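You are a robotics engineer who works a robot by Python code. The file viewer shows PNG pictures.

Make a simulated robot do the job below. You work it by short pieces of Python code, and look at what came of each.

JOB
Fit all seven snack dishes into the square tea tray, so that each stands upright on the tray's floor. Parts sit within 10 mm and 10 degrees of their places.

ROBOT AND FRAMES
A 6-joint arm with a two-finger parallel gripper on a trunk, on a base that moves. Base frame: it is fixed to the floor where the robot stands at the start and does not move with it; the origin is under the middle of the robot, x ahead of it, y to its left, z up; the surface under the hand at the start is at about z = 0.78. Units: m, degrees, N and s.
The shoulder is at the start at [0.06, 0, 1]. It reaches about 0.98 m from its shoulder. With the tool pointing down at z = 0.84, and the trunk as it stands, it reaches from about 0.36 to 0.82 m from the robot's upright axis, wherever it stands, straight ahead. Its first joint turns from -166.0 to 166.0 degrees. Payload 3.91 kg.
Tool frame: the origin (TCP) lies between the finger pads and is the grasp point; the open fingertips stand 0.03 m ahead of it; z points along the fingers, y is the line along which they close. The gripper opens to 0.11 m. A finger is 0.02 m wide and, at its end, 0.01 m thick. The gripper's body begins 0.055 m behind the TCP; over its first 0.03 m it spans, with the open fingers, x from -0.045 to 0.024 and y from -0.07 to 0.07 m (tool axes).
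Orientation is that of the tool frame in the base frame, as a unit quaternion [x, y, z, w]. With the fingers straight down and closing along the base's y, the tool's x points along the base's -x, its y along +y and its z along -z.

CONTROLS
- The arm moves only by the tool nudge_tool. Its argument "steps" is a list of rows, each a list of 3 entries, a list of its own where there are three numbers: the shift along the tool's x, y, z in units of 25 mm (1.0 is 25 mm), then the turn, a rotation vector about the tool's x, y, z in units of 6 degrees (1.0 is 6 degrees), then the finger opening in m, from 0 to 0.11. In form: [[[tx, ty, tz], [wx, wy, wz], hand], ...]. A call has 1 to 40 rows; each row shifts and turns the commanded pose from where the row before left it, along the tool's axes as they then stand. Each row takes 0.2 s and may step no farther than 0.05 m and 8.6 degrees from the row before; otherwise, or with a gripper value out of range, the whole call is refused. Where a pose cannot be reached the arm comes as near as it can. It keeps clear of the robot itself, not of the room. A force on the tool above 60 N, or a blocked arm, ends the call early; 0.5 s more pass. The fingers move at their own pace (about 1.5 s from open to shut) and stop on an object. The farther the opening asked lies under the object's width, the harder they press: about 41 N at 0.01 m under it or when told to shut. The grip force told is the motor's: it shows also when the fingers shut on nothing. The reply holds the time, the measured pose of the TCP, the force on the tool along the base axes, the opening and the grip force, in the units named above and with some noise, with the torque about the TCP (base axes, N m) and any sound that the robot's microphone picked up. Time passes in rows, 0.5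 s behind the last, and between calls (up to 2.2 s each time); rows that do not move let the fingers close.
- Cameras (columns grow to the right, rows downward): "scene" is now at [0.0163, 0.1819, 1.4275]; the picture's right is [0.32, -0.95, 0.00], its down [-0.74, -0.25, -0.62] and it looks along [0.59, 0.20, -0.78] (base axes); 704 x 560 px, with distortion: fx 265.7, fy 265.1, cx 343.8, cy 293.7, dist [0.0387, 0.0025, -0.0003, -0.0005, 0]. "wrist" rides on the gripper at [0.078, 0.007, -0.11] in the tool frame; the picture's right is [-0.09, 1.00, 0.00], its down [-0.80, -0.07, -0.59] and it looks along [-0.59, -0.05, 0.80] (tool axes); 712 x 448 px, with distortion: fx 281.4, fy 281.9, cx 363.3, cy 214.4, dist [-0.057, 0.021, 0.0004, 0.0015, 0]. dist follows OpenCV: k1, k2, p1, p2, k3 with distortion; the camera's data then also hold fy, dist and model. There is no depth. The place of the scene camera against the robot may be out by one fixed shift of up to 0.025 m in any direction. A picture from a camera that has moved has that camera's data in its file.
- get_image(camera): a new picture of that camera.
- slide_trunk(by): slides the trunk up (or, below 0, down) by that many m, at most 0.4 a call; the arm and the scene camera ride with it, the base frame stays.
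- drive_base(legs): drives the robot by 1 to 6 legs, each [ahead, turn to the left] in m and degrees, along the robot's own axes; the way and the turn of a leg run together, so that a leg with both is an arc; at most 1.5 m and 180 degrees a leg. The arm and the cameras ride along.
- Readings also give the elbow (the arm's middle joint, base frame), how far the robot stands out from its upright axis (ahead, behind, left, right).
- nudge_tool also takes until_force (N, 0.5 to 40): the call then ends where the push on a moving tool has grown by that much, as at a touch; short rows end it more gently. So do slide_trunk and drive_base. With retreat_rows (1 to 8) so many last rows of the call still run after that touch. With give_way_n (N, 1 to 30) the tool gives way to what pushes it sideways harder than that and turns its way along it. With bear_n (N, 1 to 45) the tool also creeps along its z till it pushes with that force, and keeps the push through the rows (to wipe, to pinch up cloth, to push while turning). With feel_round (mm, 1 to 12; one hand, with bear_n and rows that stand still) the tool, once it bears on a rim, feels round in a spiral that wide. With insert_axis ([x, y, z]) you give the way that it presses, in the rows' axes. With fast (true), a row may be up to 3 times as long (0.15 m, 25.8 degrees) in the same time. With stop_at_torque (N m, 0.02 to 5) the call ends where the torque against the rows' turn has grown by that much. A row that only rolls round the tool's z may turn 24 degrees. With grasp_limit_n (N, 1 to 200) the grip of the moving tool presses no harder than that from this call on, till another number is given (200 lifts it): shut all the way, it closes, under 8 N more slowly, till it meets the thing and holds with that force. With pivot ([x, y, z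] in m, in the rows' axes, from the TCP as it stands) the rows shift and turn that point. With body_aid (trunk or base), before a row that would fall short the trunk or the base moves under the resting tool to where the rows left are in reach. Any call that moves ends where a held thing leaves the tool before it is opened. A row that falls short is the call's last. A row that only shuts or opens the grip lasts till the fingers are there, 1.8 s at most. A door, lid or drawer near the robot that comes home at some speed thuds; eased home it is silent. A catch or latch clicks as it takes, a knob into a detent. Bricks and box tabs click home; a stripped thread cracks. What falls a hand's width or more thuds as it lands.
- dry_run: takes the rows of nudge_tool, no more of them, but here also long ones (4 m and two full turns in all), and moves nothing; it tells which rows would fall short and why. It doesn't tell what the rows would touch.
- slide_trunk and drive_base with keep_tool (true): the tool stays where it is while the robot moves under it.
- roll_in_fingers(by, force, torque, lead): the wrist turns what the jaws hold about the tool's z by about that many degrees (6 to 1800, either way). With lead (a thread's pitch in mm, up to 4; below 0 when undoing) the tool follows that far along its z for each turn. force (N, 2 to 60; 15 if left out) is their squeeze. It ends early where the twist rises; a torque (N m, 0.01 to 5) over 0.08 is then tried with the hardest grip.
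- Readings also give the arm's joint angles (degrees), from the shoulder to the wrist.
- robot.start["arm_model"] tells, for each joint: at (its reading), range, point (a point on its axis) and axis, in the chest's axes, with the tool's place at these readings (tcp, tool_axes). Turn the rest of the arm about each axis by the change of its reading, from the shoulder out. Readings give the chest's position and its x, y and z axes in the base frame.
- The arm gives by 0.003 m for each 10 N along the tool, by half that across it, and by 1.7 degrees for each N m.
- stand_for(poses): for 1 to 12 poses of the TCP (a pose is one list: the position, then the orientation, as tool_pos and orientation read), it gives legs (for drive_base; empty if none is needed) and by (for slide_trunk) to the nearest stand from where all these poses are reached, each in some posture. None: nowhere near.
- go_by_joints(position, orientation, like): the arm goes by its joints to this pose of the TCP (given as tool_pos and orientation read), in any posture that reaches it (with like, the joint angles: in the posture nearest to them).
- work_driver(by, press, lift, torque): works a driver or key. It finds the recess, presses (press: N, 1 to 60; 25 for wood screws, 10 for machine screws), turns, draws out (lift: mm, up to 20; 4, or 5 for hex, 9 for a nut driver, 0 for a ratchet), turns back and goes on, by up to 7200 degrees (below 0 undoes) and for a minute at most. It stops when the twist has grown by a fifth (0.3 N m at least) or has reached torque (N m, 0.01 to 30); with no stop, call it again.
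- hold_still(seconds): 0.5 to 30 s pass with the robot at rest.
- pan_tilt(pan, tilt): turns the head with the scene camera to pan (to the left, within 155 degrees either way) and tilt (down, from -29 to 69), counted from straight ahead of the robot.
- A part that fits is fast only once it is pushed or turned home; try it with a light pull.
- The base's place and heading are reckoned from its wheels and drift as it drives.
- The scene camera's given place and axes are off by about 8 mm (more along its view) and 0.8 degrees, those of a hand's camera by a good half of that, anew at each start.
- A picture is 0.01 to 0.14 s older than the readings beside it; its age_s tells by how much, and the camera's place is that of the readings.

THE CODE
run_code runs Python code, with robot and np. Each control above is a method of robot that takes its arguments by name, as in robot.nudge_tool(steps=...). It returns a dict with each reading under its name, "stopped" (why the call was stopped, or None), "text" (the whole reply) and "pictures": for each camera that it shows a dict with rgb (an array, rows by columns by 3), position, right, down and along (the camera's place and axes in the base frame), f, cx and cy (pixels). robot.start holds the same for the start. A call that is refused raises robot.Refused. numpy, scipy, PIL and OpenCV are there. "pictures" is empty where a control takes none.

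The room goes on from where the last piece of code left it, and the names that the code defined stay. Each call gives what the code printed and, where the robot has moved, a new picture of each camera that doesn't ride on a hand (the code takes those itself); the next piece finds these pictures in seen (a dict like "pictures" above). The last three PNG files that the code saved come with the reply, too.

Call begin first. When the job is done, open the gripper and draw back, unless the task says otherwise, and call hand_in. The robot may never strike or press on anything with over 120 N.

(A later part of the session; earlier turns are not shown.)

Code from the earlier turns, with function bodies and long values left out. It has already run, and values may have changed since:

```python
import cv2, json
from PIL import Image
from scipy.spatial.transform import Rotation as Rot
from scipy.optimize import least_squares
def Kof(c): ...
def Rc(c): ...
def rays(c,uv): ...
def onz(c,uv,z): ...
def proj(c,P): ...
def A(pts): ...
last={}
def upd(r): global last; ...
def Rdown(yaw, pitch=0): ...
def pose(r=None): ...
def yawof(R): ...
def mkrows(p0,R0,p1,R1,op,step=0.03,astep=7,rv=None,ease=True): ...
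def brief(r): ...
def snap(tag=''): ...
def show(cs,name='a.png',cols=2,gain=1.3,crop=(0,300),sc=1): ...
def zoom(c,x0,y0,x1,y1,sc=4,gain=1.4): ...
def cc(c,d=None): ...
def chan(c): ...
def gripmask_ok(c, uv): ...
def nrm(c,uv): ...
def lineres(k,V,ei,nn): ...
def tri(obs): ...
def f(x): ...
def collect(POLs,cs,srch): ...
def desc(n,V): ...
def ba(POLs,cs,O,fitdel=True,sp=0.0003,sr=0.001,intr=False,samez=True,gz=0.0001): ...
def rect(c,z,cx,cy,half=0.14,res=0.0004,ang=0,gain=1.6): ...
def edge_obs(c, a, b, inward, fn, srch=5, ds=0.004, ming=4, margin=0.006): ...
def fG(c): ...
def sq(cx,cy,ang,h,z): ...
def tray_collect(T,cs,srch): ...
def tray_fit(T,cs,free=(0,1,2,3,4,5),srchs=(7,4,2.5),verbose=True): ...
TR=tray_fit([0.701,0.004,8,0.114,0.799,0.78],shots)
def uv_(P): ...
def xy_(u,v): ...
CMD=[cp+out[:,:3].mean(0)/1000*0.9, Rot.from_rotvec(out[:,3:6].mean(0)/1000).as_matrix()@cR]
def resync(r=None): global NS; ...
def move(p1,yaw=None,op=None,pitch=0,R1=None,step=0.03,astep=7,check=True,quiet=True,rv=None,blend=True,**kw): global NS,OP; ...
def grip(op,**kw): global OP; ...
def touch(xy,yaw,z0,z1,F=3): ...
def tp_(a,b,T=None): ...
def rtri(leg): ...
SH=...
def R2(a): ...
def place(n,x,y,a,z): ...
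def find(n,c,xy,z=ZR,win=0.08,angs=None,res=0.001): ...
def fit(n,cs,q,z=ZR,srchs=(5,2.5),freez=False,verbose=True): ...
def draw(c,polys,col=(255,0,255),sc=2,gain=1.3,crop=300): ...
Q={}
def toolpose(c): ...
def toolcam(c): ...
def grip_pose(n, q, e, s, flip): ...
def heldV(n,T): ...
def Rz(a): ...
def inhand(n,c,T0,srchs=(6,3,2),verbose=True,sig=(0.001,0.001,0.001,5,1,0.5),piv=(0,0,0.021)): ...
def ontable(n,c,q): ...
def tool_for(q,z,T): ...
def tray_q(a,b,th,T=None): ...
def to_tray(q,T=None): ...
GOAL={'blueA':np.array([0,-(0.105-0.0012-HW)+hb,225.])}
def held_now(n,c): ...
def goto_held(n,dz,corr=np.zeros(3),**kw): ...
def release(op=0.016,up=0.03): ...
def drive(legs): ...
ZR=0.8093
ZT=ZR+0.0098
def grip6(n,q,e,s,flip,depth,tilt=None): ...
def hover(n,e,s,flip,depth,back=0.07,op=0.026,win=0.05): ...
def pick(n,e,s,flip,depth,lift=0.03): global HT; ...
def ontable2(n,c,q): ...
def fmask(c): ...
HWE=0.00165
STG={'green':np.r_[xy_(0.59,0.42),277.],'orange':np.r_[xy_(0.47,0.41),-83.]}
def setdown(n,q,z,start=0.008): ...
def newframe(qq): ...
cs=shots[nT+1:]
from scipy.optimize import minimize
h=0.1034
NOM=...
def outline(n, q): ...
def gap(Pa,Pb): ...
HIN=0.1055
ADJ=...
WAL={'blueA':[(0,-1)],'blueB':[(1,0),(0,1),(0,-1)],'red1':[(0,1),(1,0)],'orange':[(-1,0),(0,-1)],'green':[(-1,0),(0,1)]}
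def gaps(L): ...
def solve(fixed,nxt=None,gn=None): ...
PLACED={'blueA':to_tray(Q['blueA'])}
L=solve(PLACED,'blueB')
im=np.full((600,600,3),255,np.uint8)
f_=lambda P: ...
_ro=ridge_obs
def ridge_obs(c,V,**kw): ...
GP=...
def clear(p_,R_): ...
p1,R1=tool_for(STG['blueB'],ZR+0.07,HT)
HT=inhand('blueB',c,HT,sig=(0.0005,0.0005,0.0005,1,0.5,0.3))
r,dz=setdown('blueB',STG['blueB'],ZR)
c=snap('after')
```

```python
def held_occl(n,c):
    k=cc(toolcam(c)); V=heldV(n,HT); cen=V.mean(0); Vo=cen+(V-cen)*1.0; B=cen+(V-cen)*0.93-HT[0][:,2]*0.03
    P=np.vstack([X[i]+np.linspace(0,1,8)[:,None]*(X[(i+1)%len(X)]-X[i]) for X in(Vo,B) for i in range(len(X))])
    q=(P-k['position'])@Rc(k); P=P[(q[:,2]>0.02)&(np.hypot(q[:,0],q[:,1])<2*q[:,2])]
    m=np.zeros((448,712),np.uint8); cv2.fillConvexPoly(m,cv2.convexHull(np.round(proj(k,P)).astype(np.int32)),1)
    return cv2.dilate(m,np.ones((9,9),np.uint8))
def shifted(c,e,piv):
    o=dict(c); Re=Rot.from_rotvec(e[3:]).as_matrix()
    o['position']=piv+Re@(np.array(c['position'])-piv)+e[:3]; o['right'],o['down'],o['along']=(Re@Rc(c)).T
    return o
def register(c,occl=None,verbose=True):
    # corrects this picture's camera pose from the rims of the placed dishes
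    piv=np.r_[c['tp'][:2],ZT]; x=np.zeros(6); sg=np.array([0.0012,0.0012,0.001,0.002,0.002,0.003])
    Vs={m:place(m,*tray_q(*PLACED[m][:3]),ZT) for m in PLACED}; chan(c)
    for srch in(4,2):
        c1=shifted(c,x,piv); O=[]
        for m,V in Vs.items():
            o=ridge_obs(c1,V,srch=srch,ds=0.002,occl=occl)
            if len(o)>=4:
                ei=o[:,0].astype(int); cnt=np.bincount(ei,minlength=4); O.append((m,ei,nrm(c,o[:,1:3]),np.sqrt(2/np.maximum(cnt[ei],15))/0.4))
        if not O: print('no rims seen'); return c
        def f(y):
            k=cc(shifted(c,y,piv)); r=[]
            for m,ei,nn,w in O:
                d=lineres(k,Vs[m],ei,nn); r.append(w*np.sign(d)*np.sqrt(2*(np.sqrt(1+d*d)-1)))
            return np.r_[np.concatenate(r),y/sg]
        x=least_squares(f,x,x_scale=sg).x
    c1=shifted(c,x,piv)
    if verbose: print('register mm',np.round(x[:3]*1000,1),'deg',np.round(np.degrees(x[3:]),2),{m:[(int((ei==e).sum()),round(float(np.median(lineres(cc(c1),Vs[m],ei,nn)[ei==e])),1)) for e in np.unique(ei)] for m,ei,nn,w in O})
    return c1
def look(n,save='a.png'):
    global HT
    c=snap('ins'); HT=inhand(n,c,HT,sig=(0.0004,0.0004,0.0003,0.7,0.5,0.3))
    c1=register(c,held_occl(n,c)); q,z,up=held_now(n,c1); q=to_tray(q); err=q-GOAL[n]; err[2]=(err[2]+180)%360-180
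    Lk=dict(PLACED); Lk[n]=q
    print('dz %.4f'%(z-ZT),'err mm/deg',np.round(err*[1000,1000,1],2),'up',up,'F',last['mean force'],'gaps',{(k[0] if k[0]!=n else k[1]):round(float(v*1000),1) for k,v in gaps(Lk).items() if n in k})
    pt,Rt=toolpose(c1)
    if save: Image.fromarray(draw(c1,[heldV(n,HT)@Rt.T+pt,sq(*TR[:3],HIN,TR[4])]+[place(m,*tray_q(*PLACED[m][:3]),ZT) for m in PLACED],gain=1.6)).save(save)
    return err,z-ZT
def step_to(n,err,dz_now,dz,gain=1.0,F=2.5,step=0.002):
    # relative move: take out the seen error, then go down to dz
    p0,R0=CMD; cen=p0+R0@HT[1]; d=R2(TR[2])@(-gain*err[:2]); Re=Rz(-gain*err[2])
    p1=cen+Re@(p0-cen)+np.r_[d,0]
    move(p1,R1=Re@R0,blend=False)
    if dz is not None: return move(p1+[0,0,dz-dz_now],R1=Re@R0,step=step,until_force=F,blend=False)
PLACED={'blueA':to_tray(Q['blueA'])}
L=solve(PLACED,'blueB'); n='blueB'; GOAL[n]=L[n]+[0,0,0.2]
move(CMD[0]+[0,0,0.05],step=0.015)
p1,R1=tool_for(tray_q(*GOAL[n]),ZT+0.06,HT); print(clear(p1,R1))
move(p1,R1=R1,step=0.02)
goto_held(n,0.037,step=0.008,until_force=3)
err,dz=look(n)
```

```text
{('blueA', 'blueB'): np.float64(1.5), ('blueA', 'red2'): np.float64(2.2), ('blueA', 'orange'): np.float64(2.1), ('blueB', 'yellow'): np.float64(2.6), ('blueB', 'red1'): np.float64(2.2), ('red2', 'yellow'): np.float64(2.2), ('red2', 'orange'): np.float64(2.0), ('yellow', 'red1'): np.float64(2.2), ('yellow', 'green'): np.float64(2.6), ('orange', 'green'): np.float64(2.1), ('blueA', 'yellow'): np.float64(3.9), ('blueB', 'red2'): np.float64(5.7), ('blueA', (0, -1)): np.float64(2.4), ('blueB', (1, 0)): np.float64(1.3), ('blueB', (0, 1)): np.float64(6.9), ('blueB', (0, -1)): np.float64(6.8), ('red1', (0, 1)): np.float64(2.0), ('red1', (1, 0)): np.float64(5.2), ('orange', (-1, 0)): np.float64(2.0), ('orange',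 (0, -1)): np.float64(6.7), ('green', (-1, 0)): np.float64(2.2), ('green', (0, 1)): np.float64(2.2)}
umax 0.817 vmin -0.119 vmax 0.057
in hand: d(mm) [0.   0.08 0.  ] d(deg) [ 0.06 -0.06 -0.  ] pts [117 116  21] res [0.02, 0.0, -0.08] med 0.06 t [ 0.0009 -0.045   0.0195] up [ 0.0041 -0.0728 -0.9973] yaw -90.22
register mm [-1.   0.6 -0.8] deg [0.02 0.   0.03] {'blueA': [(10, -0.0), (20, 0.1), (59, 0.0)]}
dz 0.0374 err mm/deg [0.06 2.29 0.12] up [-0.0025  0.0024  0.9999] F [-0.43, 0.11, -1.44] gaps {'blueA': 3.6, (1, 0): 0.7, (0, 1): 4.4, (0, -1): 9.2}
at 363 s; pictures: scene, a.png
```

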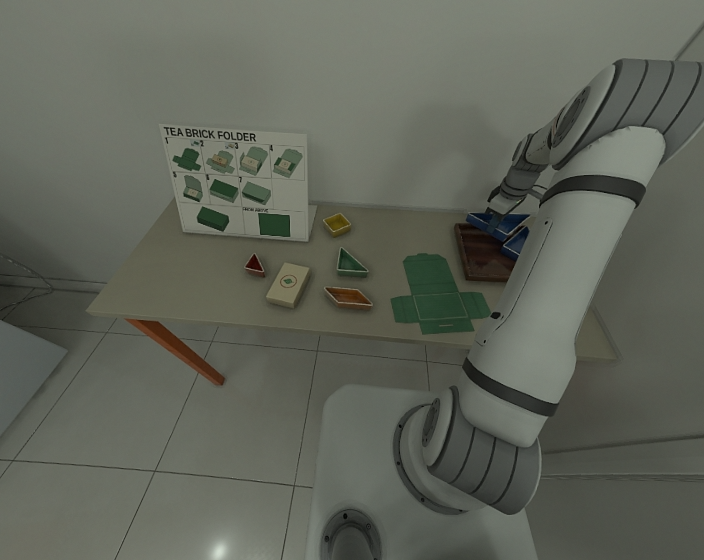

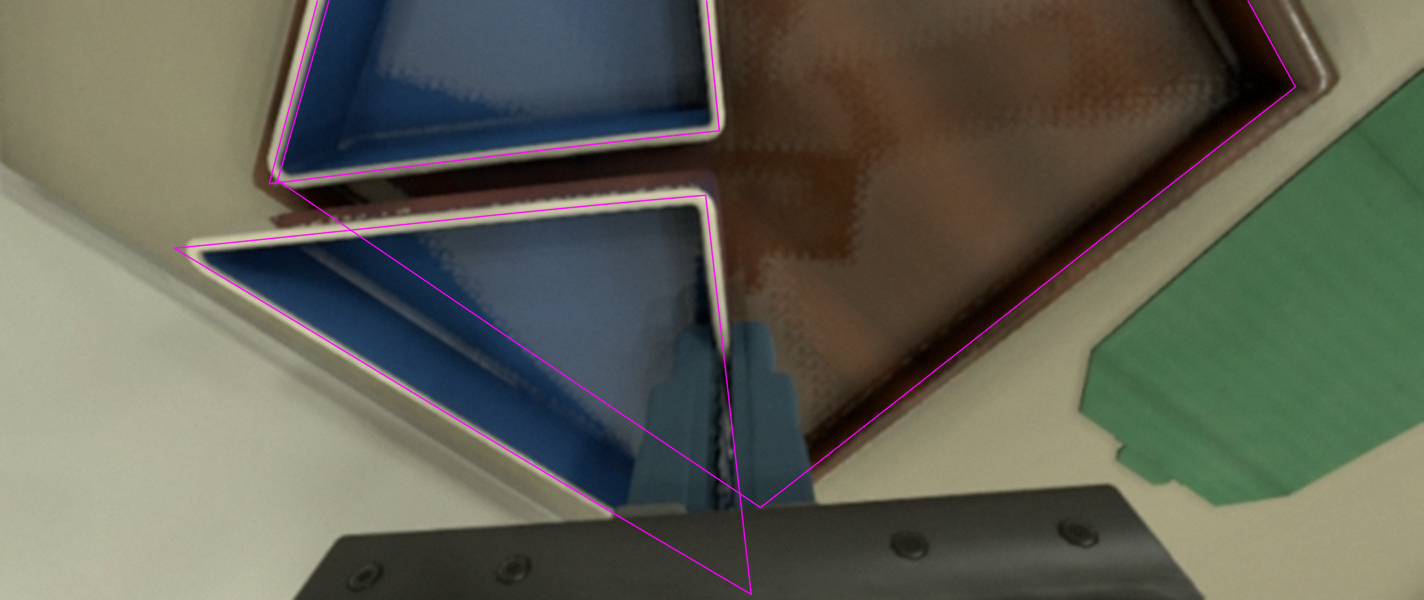

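```python
def lower(n,err,dz,stages=(0.022,0.011,0.004)):
    for tz in stages:
        r=step_to(n,err*(np.abs(err)>[0.0002,0.0002,0.15]),dz,tz,gain=0.8)
        err,dz=look(n)
        if r['stopped']: print('touched early'); return err,dz,False
    r=step_to(n,err*(np.abs(err)>[0.0003,0.0003,0.2]),dz,-0.004,gain=0.8,step=0.001)
    err,dz=look(n)
    return err,dz,bool(r['stopped']) and dz<0.0025
err,dz,ok=lower(n,err,dz); print(ok)
```

```text
in hand: d(mm) [-0.01  0.    0.  ] d(deg) [ 0.01 -0.01  0.  ] pts [117 116  21] res [0.02, -0.01, -0.02] med 0.07 t [ 0.0009 -0.045   0.0195] up [ 0.0044 -0.0727 -0.9973] yaw -90.22
register mm [-0.6  1.3 -0.3] deg [ 0.   -0.    0.07] {'blueA': [(11, -0.1), (21, 0.0), (59, 0.0)]}
dz 0.0214 err mm/deg [ 0.14 -0.92  0.11] up [-0.0014  0.002   1.    ] F [0.24, -0.1, -1.67] gaps {'blueA': 1.4, (1, 0): 0.7, (0, 1): 7.7, (0, -1): 6.0}
in hand: d(mm) [0.   0.   0.01] d(deg) [-0.  0.  0.] pts [117 116  21] res [0.01, -0.0, -0.05] med 0.07 t [ 0.0009 -0.045   0.0195] up [ 0.0043 -0.0728 -0.9973] yaw -90.22
register mm [-0.3  0.6 -1. ] deg [0.03 0.01 0.07] {'blueA': [(11, 0.0), (21, 0.1), (27, 0.1)]}
dz 0.0108 err mm/deg [-0.59  0.13  0.15] up [-0.0023  0.0024  0.9999] F [-0.41, -0.13, -1.82] gaps {'blueA': 1.7, (1, 0): 1.3, (0, 1): 6.6, (0, -1): 7.1}
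in hand: d(mm) [ 0.   -0.01  0.01] d(deg) [-0.01  0.01  0.01] pts [117 116  21] res [0.02, -0.0, -0.05] med 0.08 t [ 0.0009 -0.045   0.0195] up [ 0.0042 -0.0729 -0.9973] yaw -90.21
register mm [-0.   0.5  0.8] deg [-0.03 -0.01  0.09] {'blueA': [(10, -0.0), (20, -0.0), (26, 0.0)]}
dz 0.0046 err mm/deg [1.06 0.02 0.1 ] up [-0.002   0.0019  0.9999] F [-0.09, -0.06, -1.4] gaps {'blueA': 2.7, (1, 0): -0.2, (0, 1): 6.7, (0, -1): 7.0}
tcp [0.7327 0.04   0.8345] yaw 52.25 z-axis [ 0.0595 -0.0487 -0.997 ] F [-0.3, -0.2, -1.3] op 0.0035 ff 41.2 j [19.6, 47.3, 0.0, 81.7, -2.6, 47.1, -63.9] stopped: stopped in row 8: the force on the tool changed by as much as was asked; the commanded pose now lies on the row's line, as far along as the tool got
in hand: d(mm) [-0.   -0.    0.01] d(deg) [-0.   -0.01  0.01] pts [117 116  21] res [0.03, -0.01, -0.05] med 0.08 t [ 0.0009 -0.045   0.0195] up [ 0.0044 -0.0729 -0.9973] yaw -90.20
register mm [-1.1  0.5  0.1] deg [-0.   -0.   -0.03] {'blueA': [(10, -0.0), (21, -0.0)]}
dz -0.0004 err mm/deg [-0.16 -0.02  0.07] up [-0.003 -0.     1.   ] F [0.02, 0.58, -1.08] gaps {'blueA': 1.8, (1, 0): 1.0, (0, 1): 6.8, (0, -1): 6.9}
True
at 375 s; pictures: scene, a.png
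```

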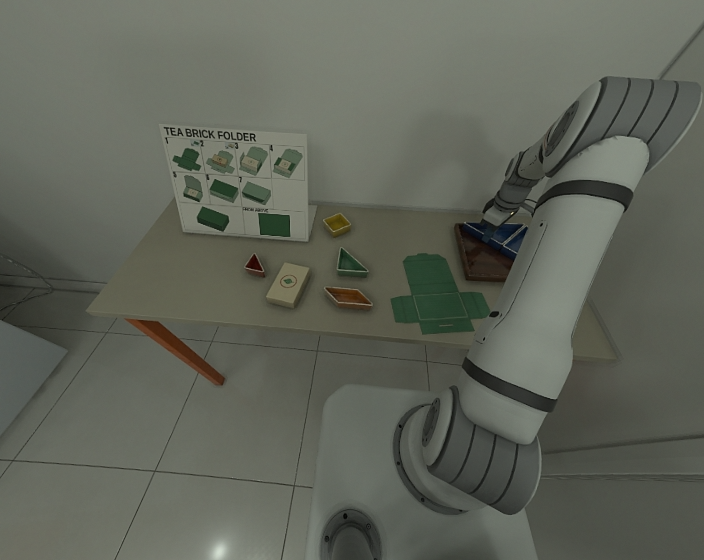

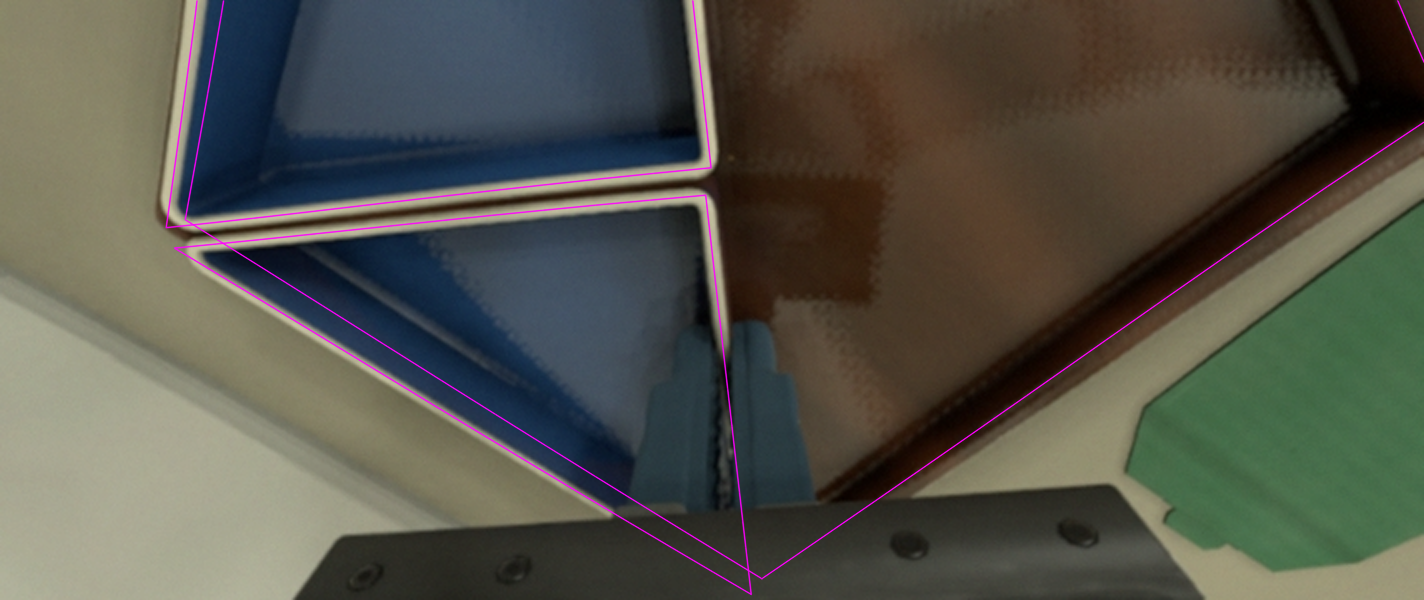

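```python
def survey(views=((0.0,0.0,0.95,7),(0.0,0.02,0.95,52),(0.0,0.0,0.95,-80),(-0.02,0.0,0.99,-35)),op=0.11,pic=True):
    global TRs
    cs=[]
    for a,b,z,y in views:
        move([*tp_(a,b),z],y,op=op); cs.append(snap('sv'))
    ns=list(PLACED); old={m:np.array(PLACED[m][:3]) for m in ns}
    x=np.r_[np.concatenate([np.r_[old[m],0] for m in ns]),np.zeros(6*len(cs))]; N=4*len(ns); sg=np.array([0.0007,0.0007,0.0007,0.0015,0.0015,0.002]); piv=np.r_[TR[:2],ZT]
    def un(x): return {m:place(m,*tray_q(*x[4*i:4*i+3]),ZT+x[4*i+3]) for i,m in enumerate(ns)},[shifted(c,x[N+6*i:N+6*i+6],piv) for i,c in enumerate(cs)]
    for c in cs: chan(c)
    for srch in(4,2):
        Vs,c1=un(x); O=[]
        for si,c in enumerate(c1):
            for m in ns:
                o=ridge_obs(c,Vs[m],srch=srch,ds=0.003)
                if len(o)>=4: ei=o[:,0].astype(int); cnt=np.bincount(ei,minlength=4); O.append((si,m,ei,nrm(c,o[:,1:3]),np.sqrt(2/np.maximum(cnt[ei],10))/0.3))
        def f(y):
            Vs,c1=un(y); ks=[cc(c) for c in c1]; r=[]
            for si,m,ei,nn,w in O:
                d=lineres(ks[si],Vs[m],ei,nn); r.append(w*np.sign(d)*np.sqrt(2*(np.sqrt(1+d*d)-1)))
            return np.r_[np.concatenate(r),(y[N:].reshape(-1,6)/sg).ravel(),y[3:N:4]/0.003]
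        x=least_squares(f,x,x_scale=np.r_[np.tile([.001,.001,1,.001],len(ns)),np.tile(sg,len(cs))],max_nfev=15).x
    Vs,c1=un(x)
    TRs=tray_fit(TR,c1,free=(0,1,2),srchs=(4,2.5),verbose=False); print('tray now - tray model',TRs[:3]-TR[:3])
    for i,m in enumerate(ns):
        q=x[4*i:4*i+4]; rs=np.concatenate([lineres(cc(c1[si]),Vs[m],ei,nn) for si,mm,ei,nn,w in O if mm==m])
        print(m,q,'moved',np.round((q[:3]-old[m])*[1000,1000,1],1),'pts',len(rs),'res %.2f'%np.median(np.abs(rs))); PLACED[m]=q[:3].copy()
    print({k:round(float(v*1000),1) for k,v in gaps(PLACED).items()})
    if pic: show([rect(c,ZT,TR[0],TR[1],ang=TR[2],gain=1.7,half=0.13) for c in c1],gain=1)
    return c1
move(CMD[0]-[0,0,0.0008],blend=False); release(op=0.02)
PLACED[n]=GOAL[n]+err
move(CMD[0]+[0,0,0.05])
c1=survey()
```

```text
tray now - tray model [-0.0002 -0.0005 -0.0878]
blueA [  0.0004  -0.0688 225.3796  -0.0007] moved [ 0.3 -0.7 -0.1] pts 480 res 0.07
blueB [  0.07    -0.0009 315.1621  -0.0007] moved [ 0.1 -0.9 -0.1] pts 496 res 0.06
{('blueA', 'blueB'): 1.6, ('blueA', (0, -1)): 1.9, ('blueB', (1, 0)): 1.1, ('blueB', (0, 1)): 7.7, ('blueB', (0, -1)): 6.0}
at 392 s; pictures: scene, a.png
```

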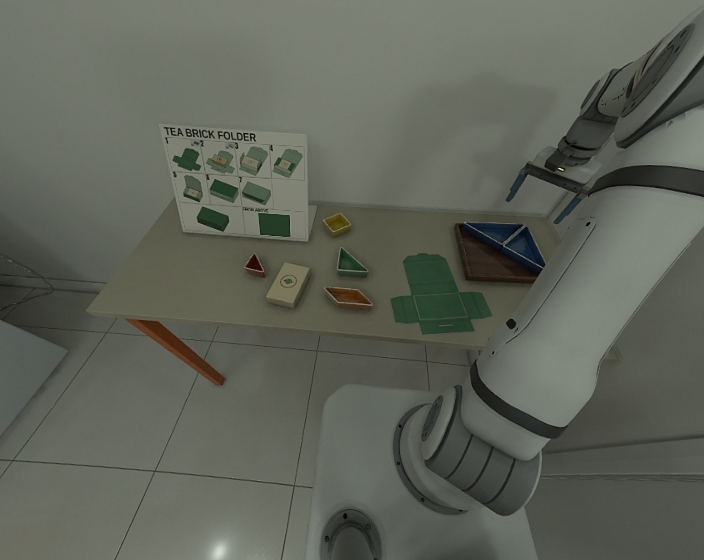

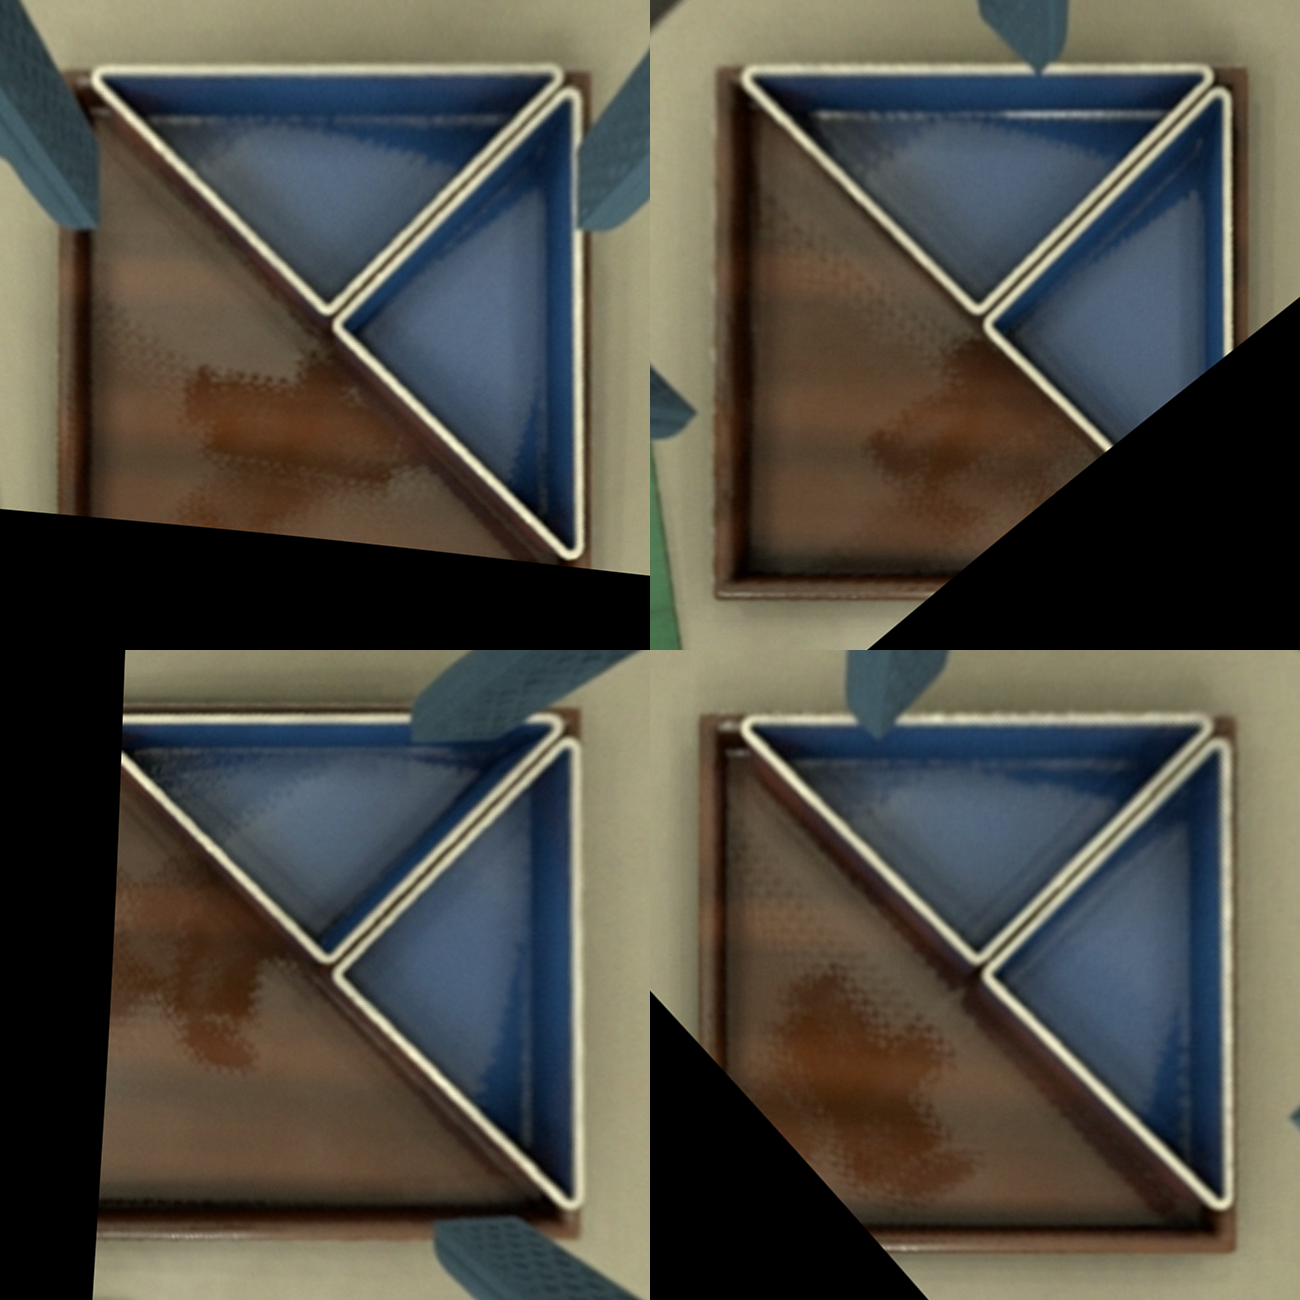

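```python
n='red2'
move([*xy_(0.52,-0.12),0.95],10,op=0.024); c=snap('r2')
q,scr=find(n,c,Q[n][:2],z=ZR,win=0.06); Q[n]=fit(n,[c],q,z=ZR); print(scr,uv_(Q[n]))
print(clear(*grip6(n,Q[n],1,0.0457,0,0.012)))
U=uv_(onz(cc(c),[(150,120),(100,20)],0.779)); print(U)
show([c],cols=1,sc=2,gain=1.8)
```

```text
red2 [  0.4775  -0.1018 263.0599   0.8093] pts [22 33 22] med|res| 0.06 edge res [0.07, 0.05, 0.06]
33.06256 [[ 0.4647 -0.1496]]
umax 0.557 vmin -0.252 vmax -0.080
[[ 0.5259 -0.3371]
 [ 0.4406 -0.3395]]
at 395 s; pictures: scene, a.png
```

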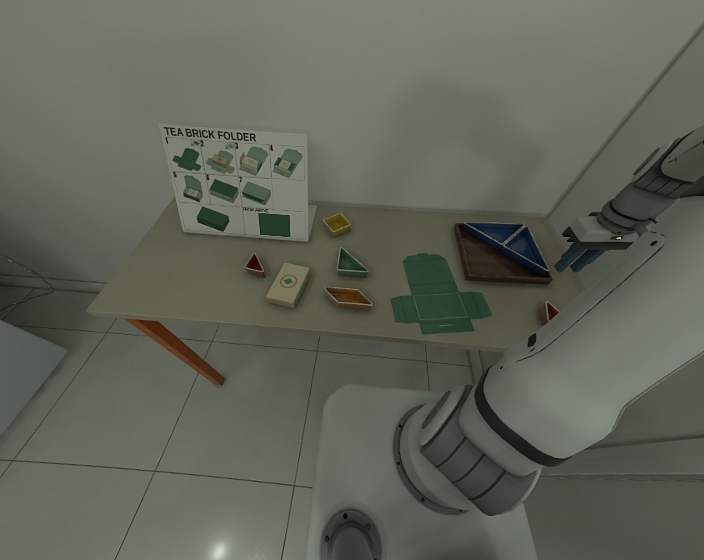

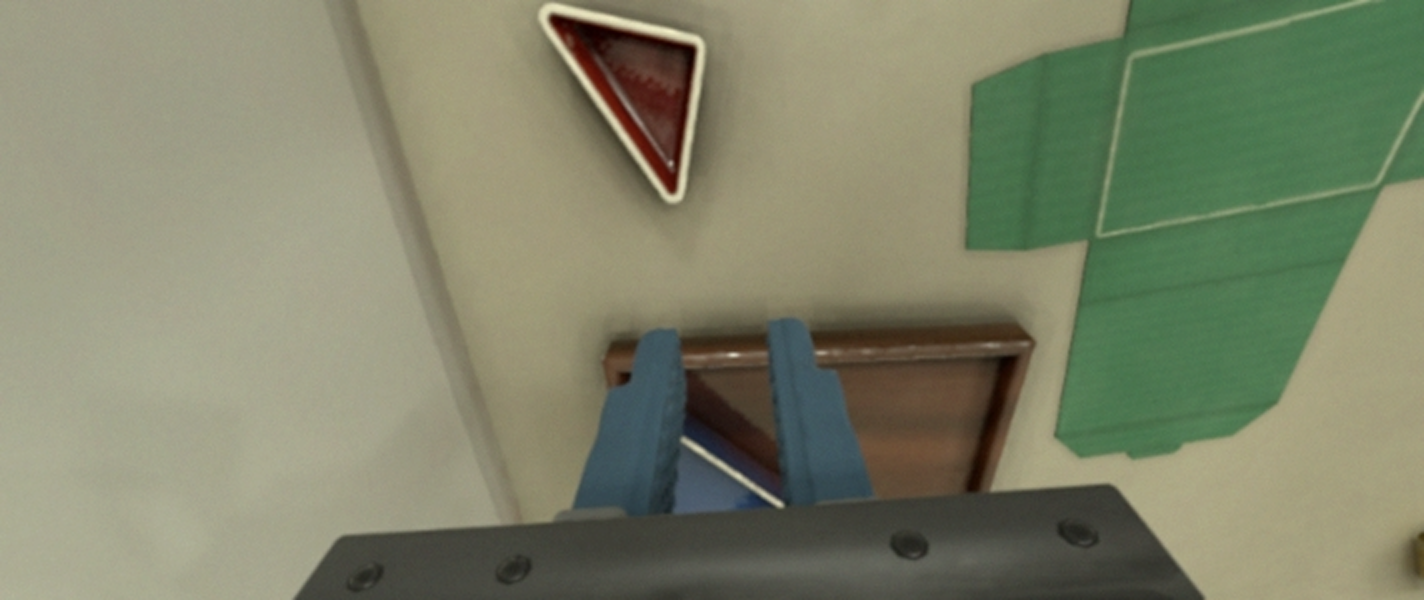

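```python
assert hover(n,1,0.0457,0,0.013,op=0.022,back=0.06,win=0.03)
pick(n,1,0.0457,0,0.013)
L=solve(PLACED,n); GOAL[n]=L[n]+[0,0,0.15]; print(GOAL[n])
move(CMD[0]+[0,0.01,0.06],step=0.015)
p1,R1=tool_for(tray_q(*GOAL[n]),ZT+0.08,HT); print(clear(p1,R1))
move([*xy_(0.55,-0.07),0.92],step=0.025)
move(p1,R1=R1,step=0.02,astep=6)
goto_held(n,0.037,step=0.008,until_force=3)
err,dz=look(n,'c.png')
```

```text
found [  0.478   -0.1013 263.0599] 29.626053
red2 [  0.4776  -0.102  262.9302   0.8093] pts [22 33  7] med|res| 0.08 edge res [0.05, 0.04, 0.19]
shift [ 0.0001 -0.0001 -0.1296  0.    ]
red2 [  0.4769  -0.102  263.1655   0.8093] pts [22 33  5] med|res| 0.14 edge res [0.1, 0.07, 0.51]
red2 [  0.4773  -0.1027 263.0633   0.8093] pts [22 33  5] med|res| 0.15 edge res [0.1, 0.03, 1.6]
in hand: d(mm) [ 0.61  0.12 -2.17] d(deg) [-0.03 -0.02  0.04] pts [44 66  9] res [0.03, 0.08, 0.07] med 0.14 t [0.0012 0.0148 0.0174] up [ 0.      0.0796 -0.9968] yaw -44.97
wall point in tool [ 0.0013 -0.0004  0.0162]
tcp [ 0.4879 -0.1155  0.8264] yaw 37.96 z-axis [-0.0493  0.0634 -0.9968] F [0.3, 0.3, 0.4] op 0.0034 ff 41.0 j [45.9, 34.5, 0.0, 109.3, 1.5, 40.7, -78.7] stopped: None
tcp [ 0.4871 -0.1156  0.8584] yaw 37.96 z-axis [-0.0493  0.0634 -0.9968] F [0.0, -0.5, -0.9] op 0.0034 ff 40.4 j [45.9, 31.3, 0.0, 108.7, 1.4, 44.4, -78.6] stopped: None
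mean force [0.04, 0.23, -0.44] [-0.01, 0.01, -0.01]
in hand: d(mm) [ 0.07  0.41 -0.09] d(deg) [-0.56 -0.2   0.03] pts [44 17 25] res [0.05, -0.01, 0.04] med 0.09 t [0.0013 0.0152 0.0172] up [ 0.0035  0.0699 -0.9976] yaw -44.95
{('blueA', 'blueB'): np.float64(1.6), ('blueA', 'red2'): np.float64(1.8), ('blueA', 'orange'): np.float64(2.3), ('blueB', 'yellow'): np.float64(2.7), ('blueB', 'red1'): np.float64(2.4), ('red2', 'yellow'): np.float64(2.4), ('red2', 'orange'): np.float64(2.2), ('yellow', 'red1'): np.float64(2.4), ('yellow', 'green'): np.float64(2.7), ('orange', 'green'): np.float64(2.3), ('blueA', 'yellow'): np.float64(4.0), ('blueB', 'red2'): np.float64(5.3), ('blueA', (0, -1)): np.float64(1.9), ('blueB', (1, 0)): np.float64(1.1), ('blueB', (0, 1)): np.float64(7.7), ('blueB', (0, -1)): np.float64(6.0), ('red1', (0, 1)): np.float64(2.2), ('red1', (1, 0)): np.float64(5.2), ('orange', (-1, 0)): np.float64(2.2), ('orange', (0, -1)): np.float64(6.3), ('green', (-1, 0)): np.float64(2.3), ('green', (0, 1)): np.float64(2.3)}
[ -0.0341  -0.0001 135.15  ]
umax 0.719 vmin -0.131 vmax 0.035
in hand: d(mm) [ 0.1  -0.34  0.15] d(deg) [ 0.52  0.11 -0.04] pts [44 17 25] res [0.01, 0.0, -0.07] med 0.10 t [0.0014 0.0149 0.0174] up [ 0.0016  0.0791 -0.9969] yaw -44.98
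register mm [-1.9  0.   0.2] deg [-0.01 -0.02  0.  ] {'blueA': [(50, 0.1)], 'blueB': [(57, -0.0), (77, -0.1), (47, -0.1)]}
dz 0.0373 err mm/deg [-2.03  1.2   0.05] up [ 0.0101 -0.0024  1.    ] F [-0.18, 0.33, -1.05] gaps {'blueA': 4.1, 'blueB': 7.3}
at 418 s; pictures: scene, b.png, a.png, c.png
```

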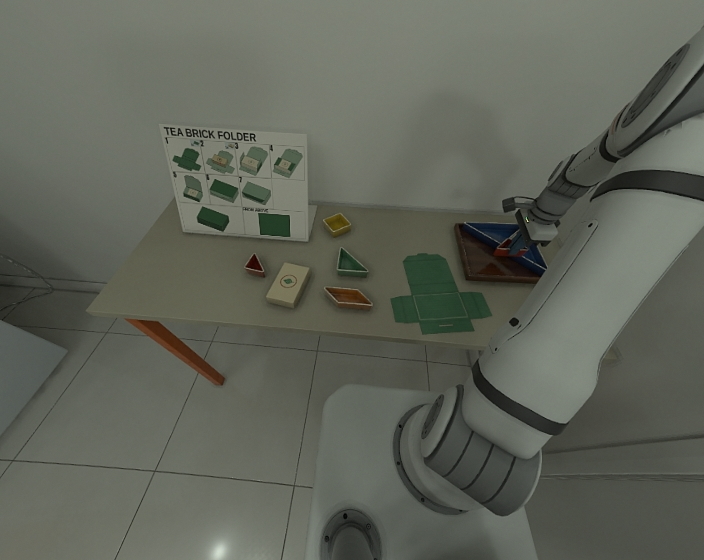

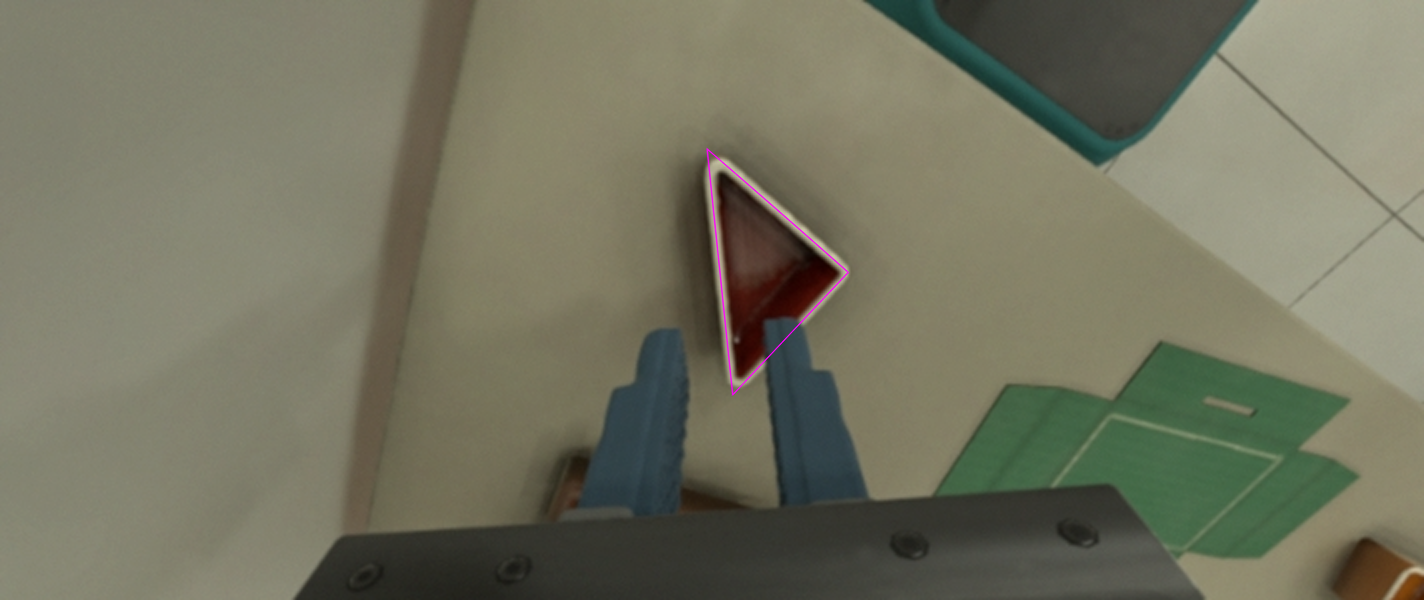

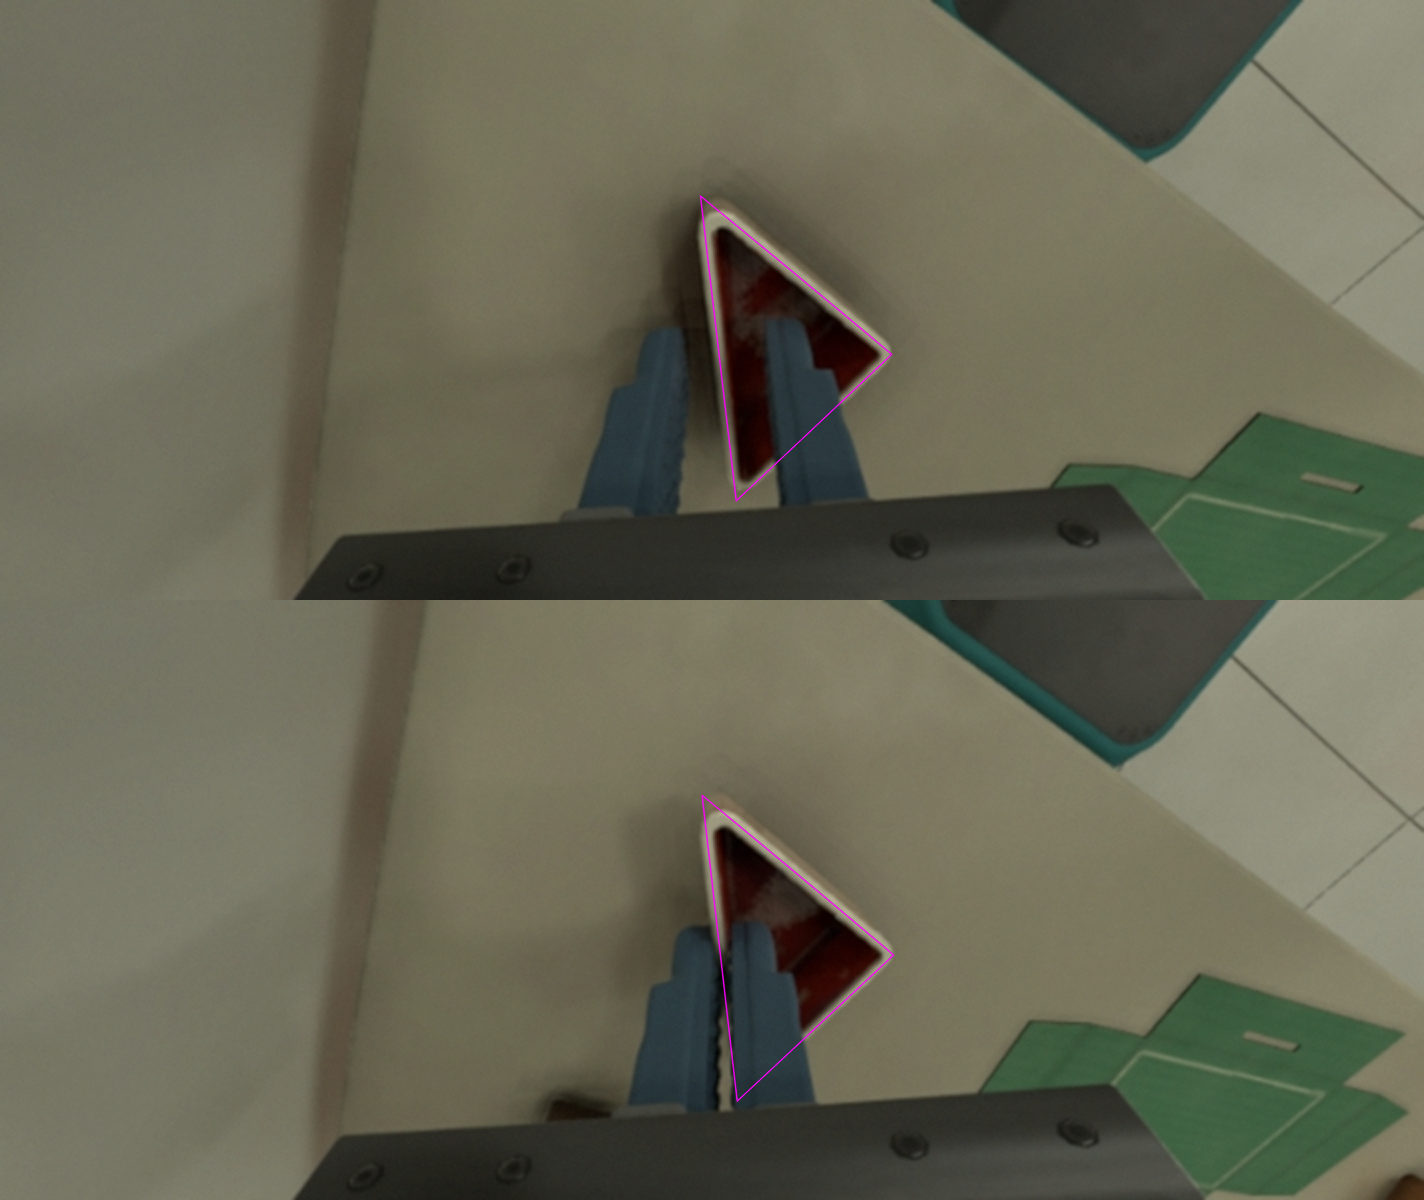

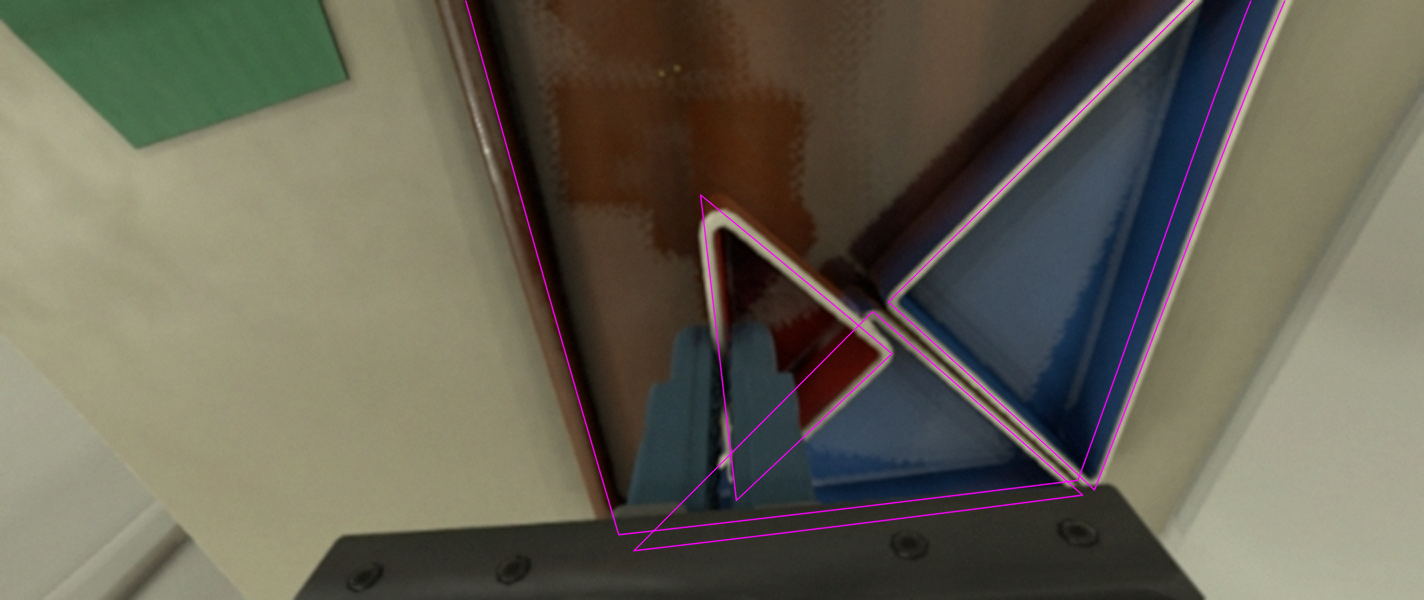

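```python
err,dz,ok=lower(n,err,dz); print(ok)
```

```text
in hand: d(mm) [-0.04 -0.01  0.02] d(deg) [ 0.16 -0.03 -0.01] pts [44 17 25] res [0.01, -0.02, -0.02] med 0.08 t [0.0014 0.0149 0.0175] up [ 0.0022  0.0819 -0.9967] yaw -44.98
register mm [-0.6  0.2  1. ] deg [-0.01 -0.05 -0.02] {'blueA': [(43, 0.1)], 'blueB': [(48, 0.1), (71, -0.1), (45, -0.1)]}
dz 0.0225 err mm/deg [ 0.37 -0.84  0.11] up [ 0.0142 -0.0026  1.    ] F [-0.31, 0.0, -0.71] gaps {'blueA': 1.0, 'blueB': 4.9}
in hand: d(mm) [-0.02  0.    0.  ] d(deg) [ 0.06 -0.01  0.  ] pts [44 17 25] res [0.02, 0.01, -0.0] med 0.09 t [0.0014 0.0149 0.0175] up [ 0.0023  0.0829 -0.9966] yaw -44.97
register mm [-2.1  1.   0.3] deg [-0.03 -0.04  0.06] {'blueA': [(37, 0.1)], 'blueB': [(40, 0.1), (65, -0.1), (45, -0.1)]}
dz 0.0110 err mm/deg [-0.74 -0.17  0.11] up [ 0.016  -0.0032  0.9999] F [-0.13, 0.06, -0.83] gaps {'blueA': 2.3, 'blueB': 6.0}
in hand: d(mm) [ 0.01 -0.02  0.02] d(deg) [0.06 0.01 0.01] pts [44 17 25] res [0.01, 0.02, -0.02] med 0.09 t [0.0014 0.0149 0.0176] up [ 0.0022  0.084  -0.9965] yaw -44.96
register mm [-1.9  0.5  0.1] deg [-0.03 -0.02  0.09] {'blueA': [(31, 0.1)], 'blueB': [(34, 0.1), (60, -0.1), (46, -0.1)]}
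dz 0.0033 err mm/deg [0.29 0.74 0.04] up [ 0.0151 -0.0019  0.9999] F [0.07, -0.12, -0.61] gaps {'blueA': 2.2, 'blueB': 5.0}
tcp [ 0.6516 -0.0069  0.8373] yaw -82.68 z-axis [ 0.0657  0.0141 -0.9977] F [0.3, 0.7, 0.3] op 0.0034 ff 41.5 j [27.3, 39.9, 0.0, 96.2, 3.2, 40.6, 59.2] stopped: stopped in row 5: the force on the tool changed by as much as was asked; the commanded pose now lies on the row's line, as far along as the tool got
in hand: d(mm) [-0.01 -0.   -0.01] d(deg) [ 0.01 -0.04 -0.  ] pts [44 17 25] res [0.02, 0.02, -0.04] med 0.11 t [0.0014 0.0149 0.0176] up [ 0.0029  0.0841 -0.9965] yaw -44.96
register mm [-0.7  0.4  0.1] deg [-0.03 -0.01  0.07] {'blueA': [(31, 0.1)], 'blueB': [(34, 0.1), (59, -0.0), (45, -0.0)]}
dz 0.0020 err mm/deg [ 0.35 -0.42 -0.01] up [0.015  0.0007 0.9999] F [-0.63, 0.08, 0.82] gaps {'blueA': 1.3, 'blueB': 4.9}
True
at 429 s; pictures: scene, a.png
```

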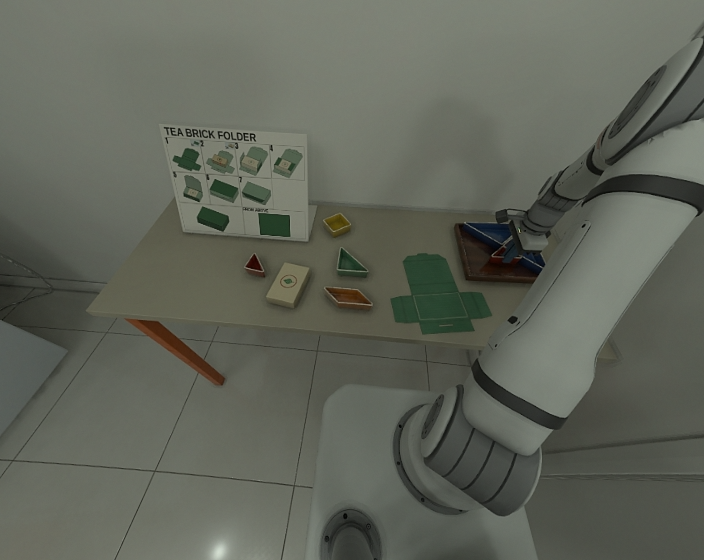

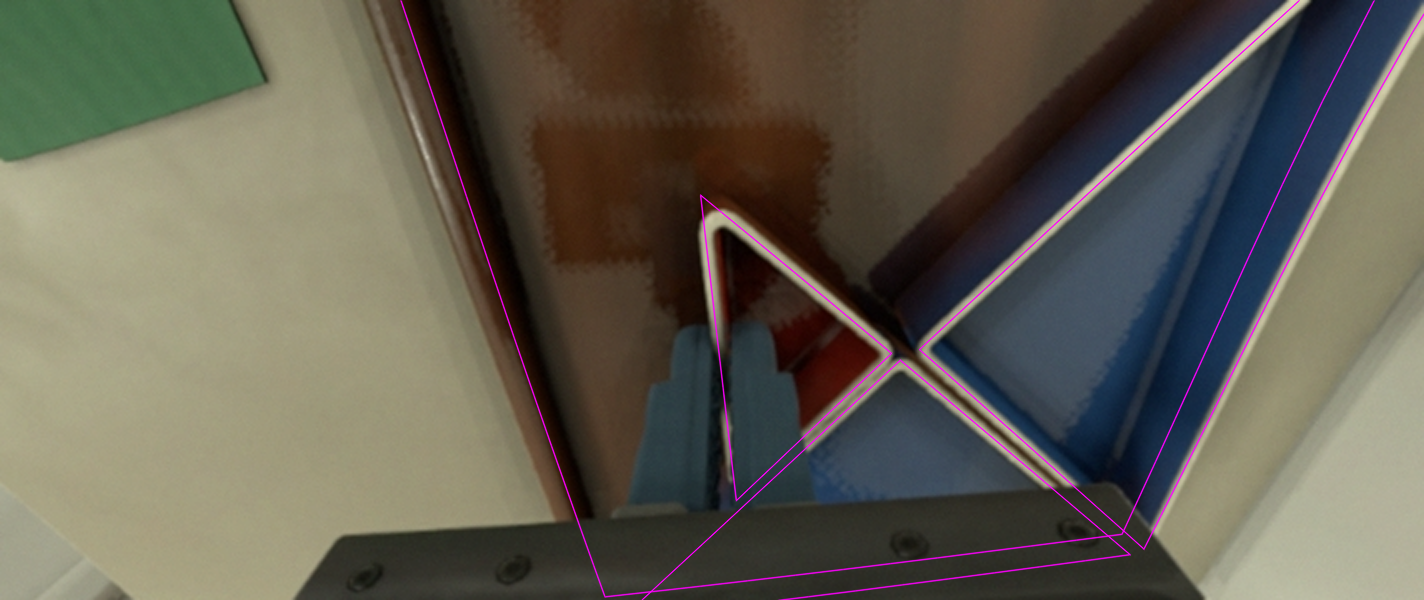

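```python
move(CMD[0]-[0,0,0.0005],blend=False); release(op=0.016)
PLACED[n]=GOAL[n]+err
move(CMD[0]+[0,0,0.05])
c1=survey(views=((0.0,0.0,0.95,-80),(-0.02,0.0,0.96,-20),(0.0,0.02,0.95,52)))
n='yellow'; NOM[n]=(0,h/2,315)
print(clear(*grip6(n,Q[n],3,0.03425,1,0.014)))
move([*xy_(0.68,0.30),0.95],110,op=0.024)
c=snap('y'); q,scr=find(n,c,Q[n][:2],z=ZR,win=0.05,angs=Q[n][2]+np.arange(-44,45,2.)); print(q,scr); q=fit(n,[c],q,z=ZR); print(q-Q[n]); Q[n]=q
Image.fromarray(draw(c,[place(n,*q)])).save('b.png')
```

```text
tray now - tray model [-0.0001 -0.001  -0.1327]
blueA [  0.0004  -0.0692 225.3825  -0.0004] moved [ 0.1 -0.4  0. ] pts 360 res 0.07
blueB [  0.07    -0.0013 315.1575  -0.0004] moved [ 0.1 -0.4 -0. ] pts 344 res 0.07
red2 [ -0.0329  -0.0017 135.1121   0.0004] moved [ 0.8 -1.2 -0. ] pts 156 res 0.08
{('blueA', 'blueB'): 1.6, ('blueA', 'red2'): 0.2, ('blueB', 'red2'): 4.2, ('blueA', (0, -1)): 1.5, ('blueB', (1, 0)): 1.0, ('blueB', (0, 1)): 8.1, ('blueB', (0, -1)): 5.6}
umax 0.820 vmin 0.309 vmax 0.499
[ 0.7226  0.5194 44.7065] 26.844044
yellow [ 0.7226  0.5196 43.0651  0.8093] pts [27 27  5 14] med|res| 0.11 edge res [0.05, 0.09, 0.41, 0.24]
[-0.0025  0.0017  0.3586  0.    ]
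at 446 s; pictures: scene, a.png, b.png
```

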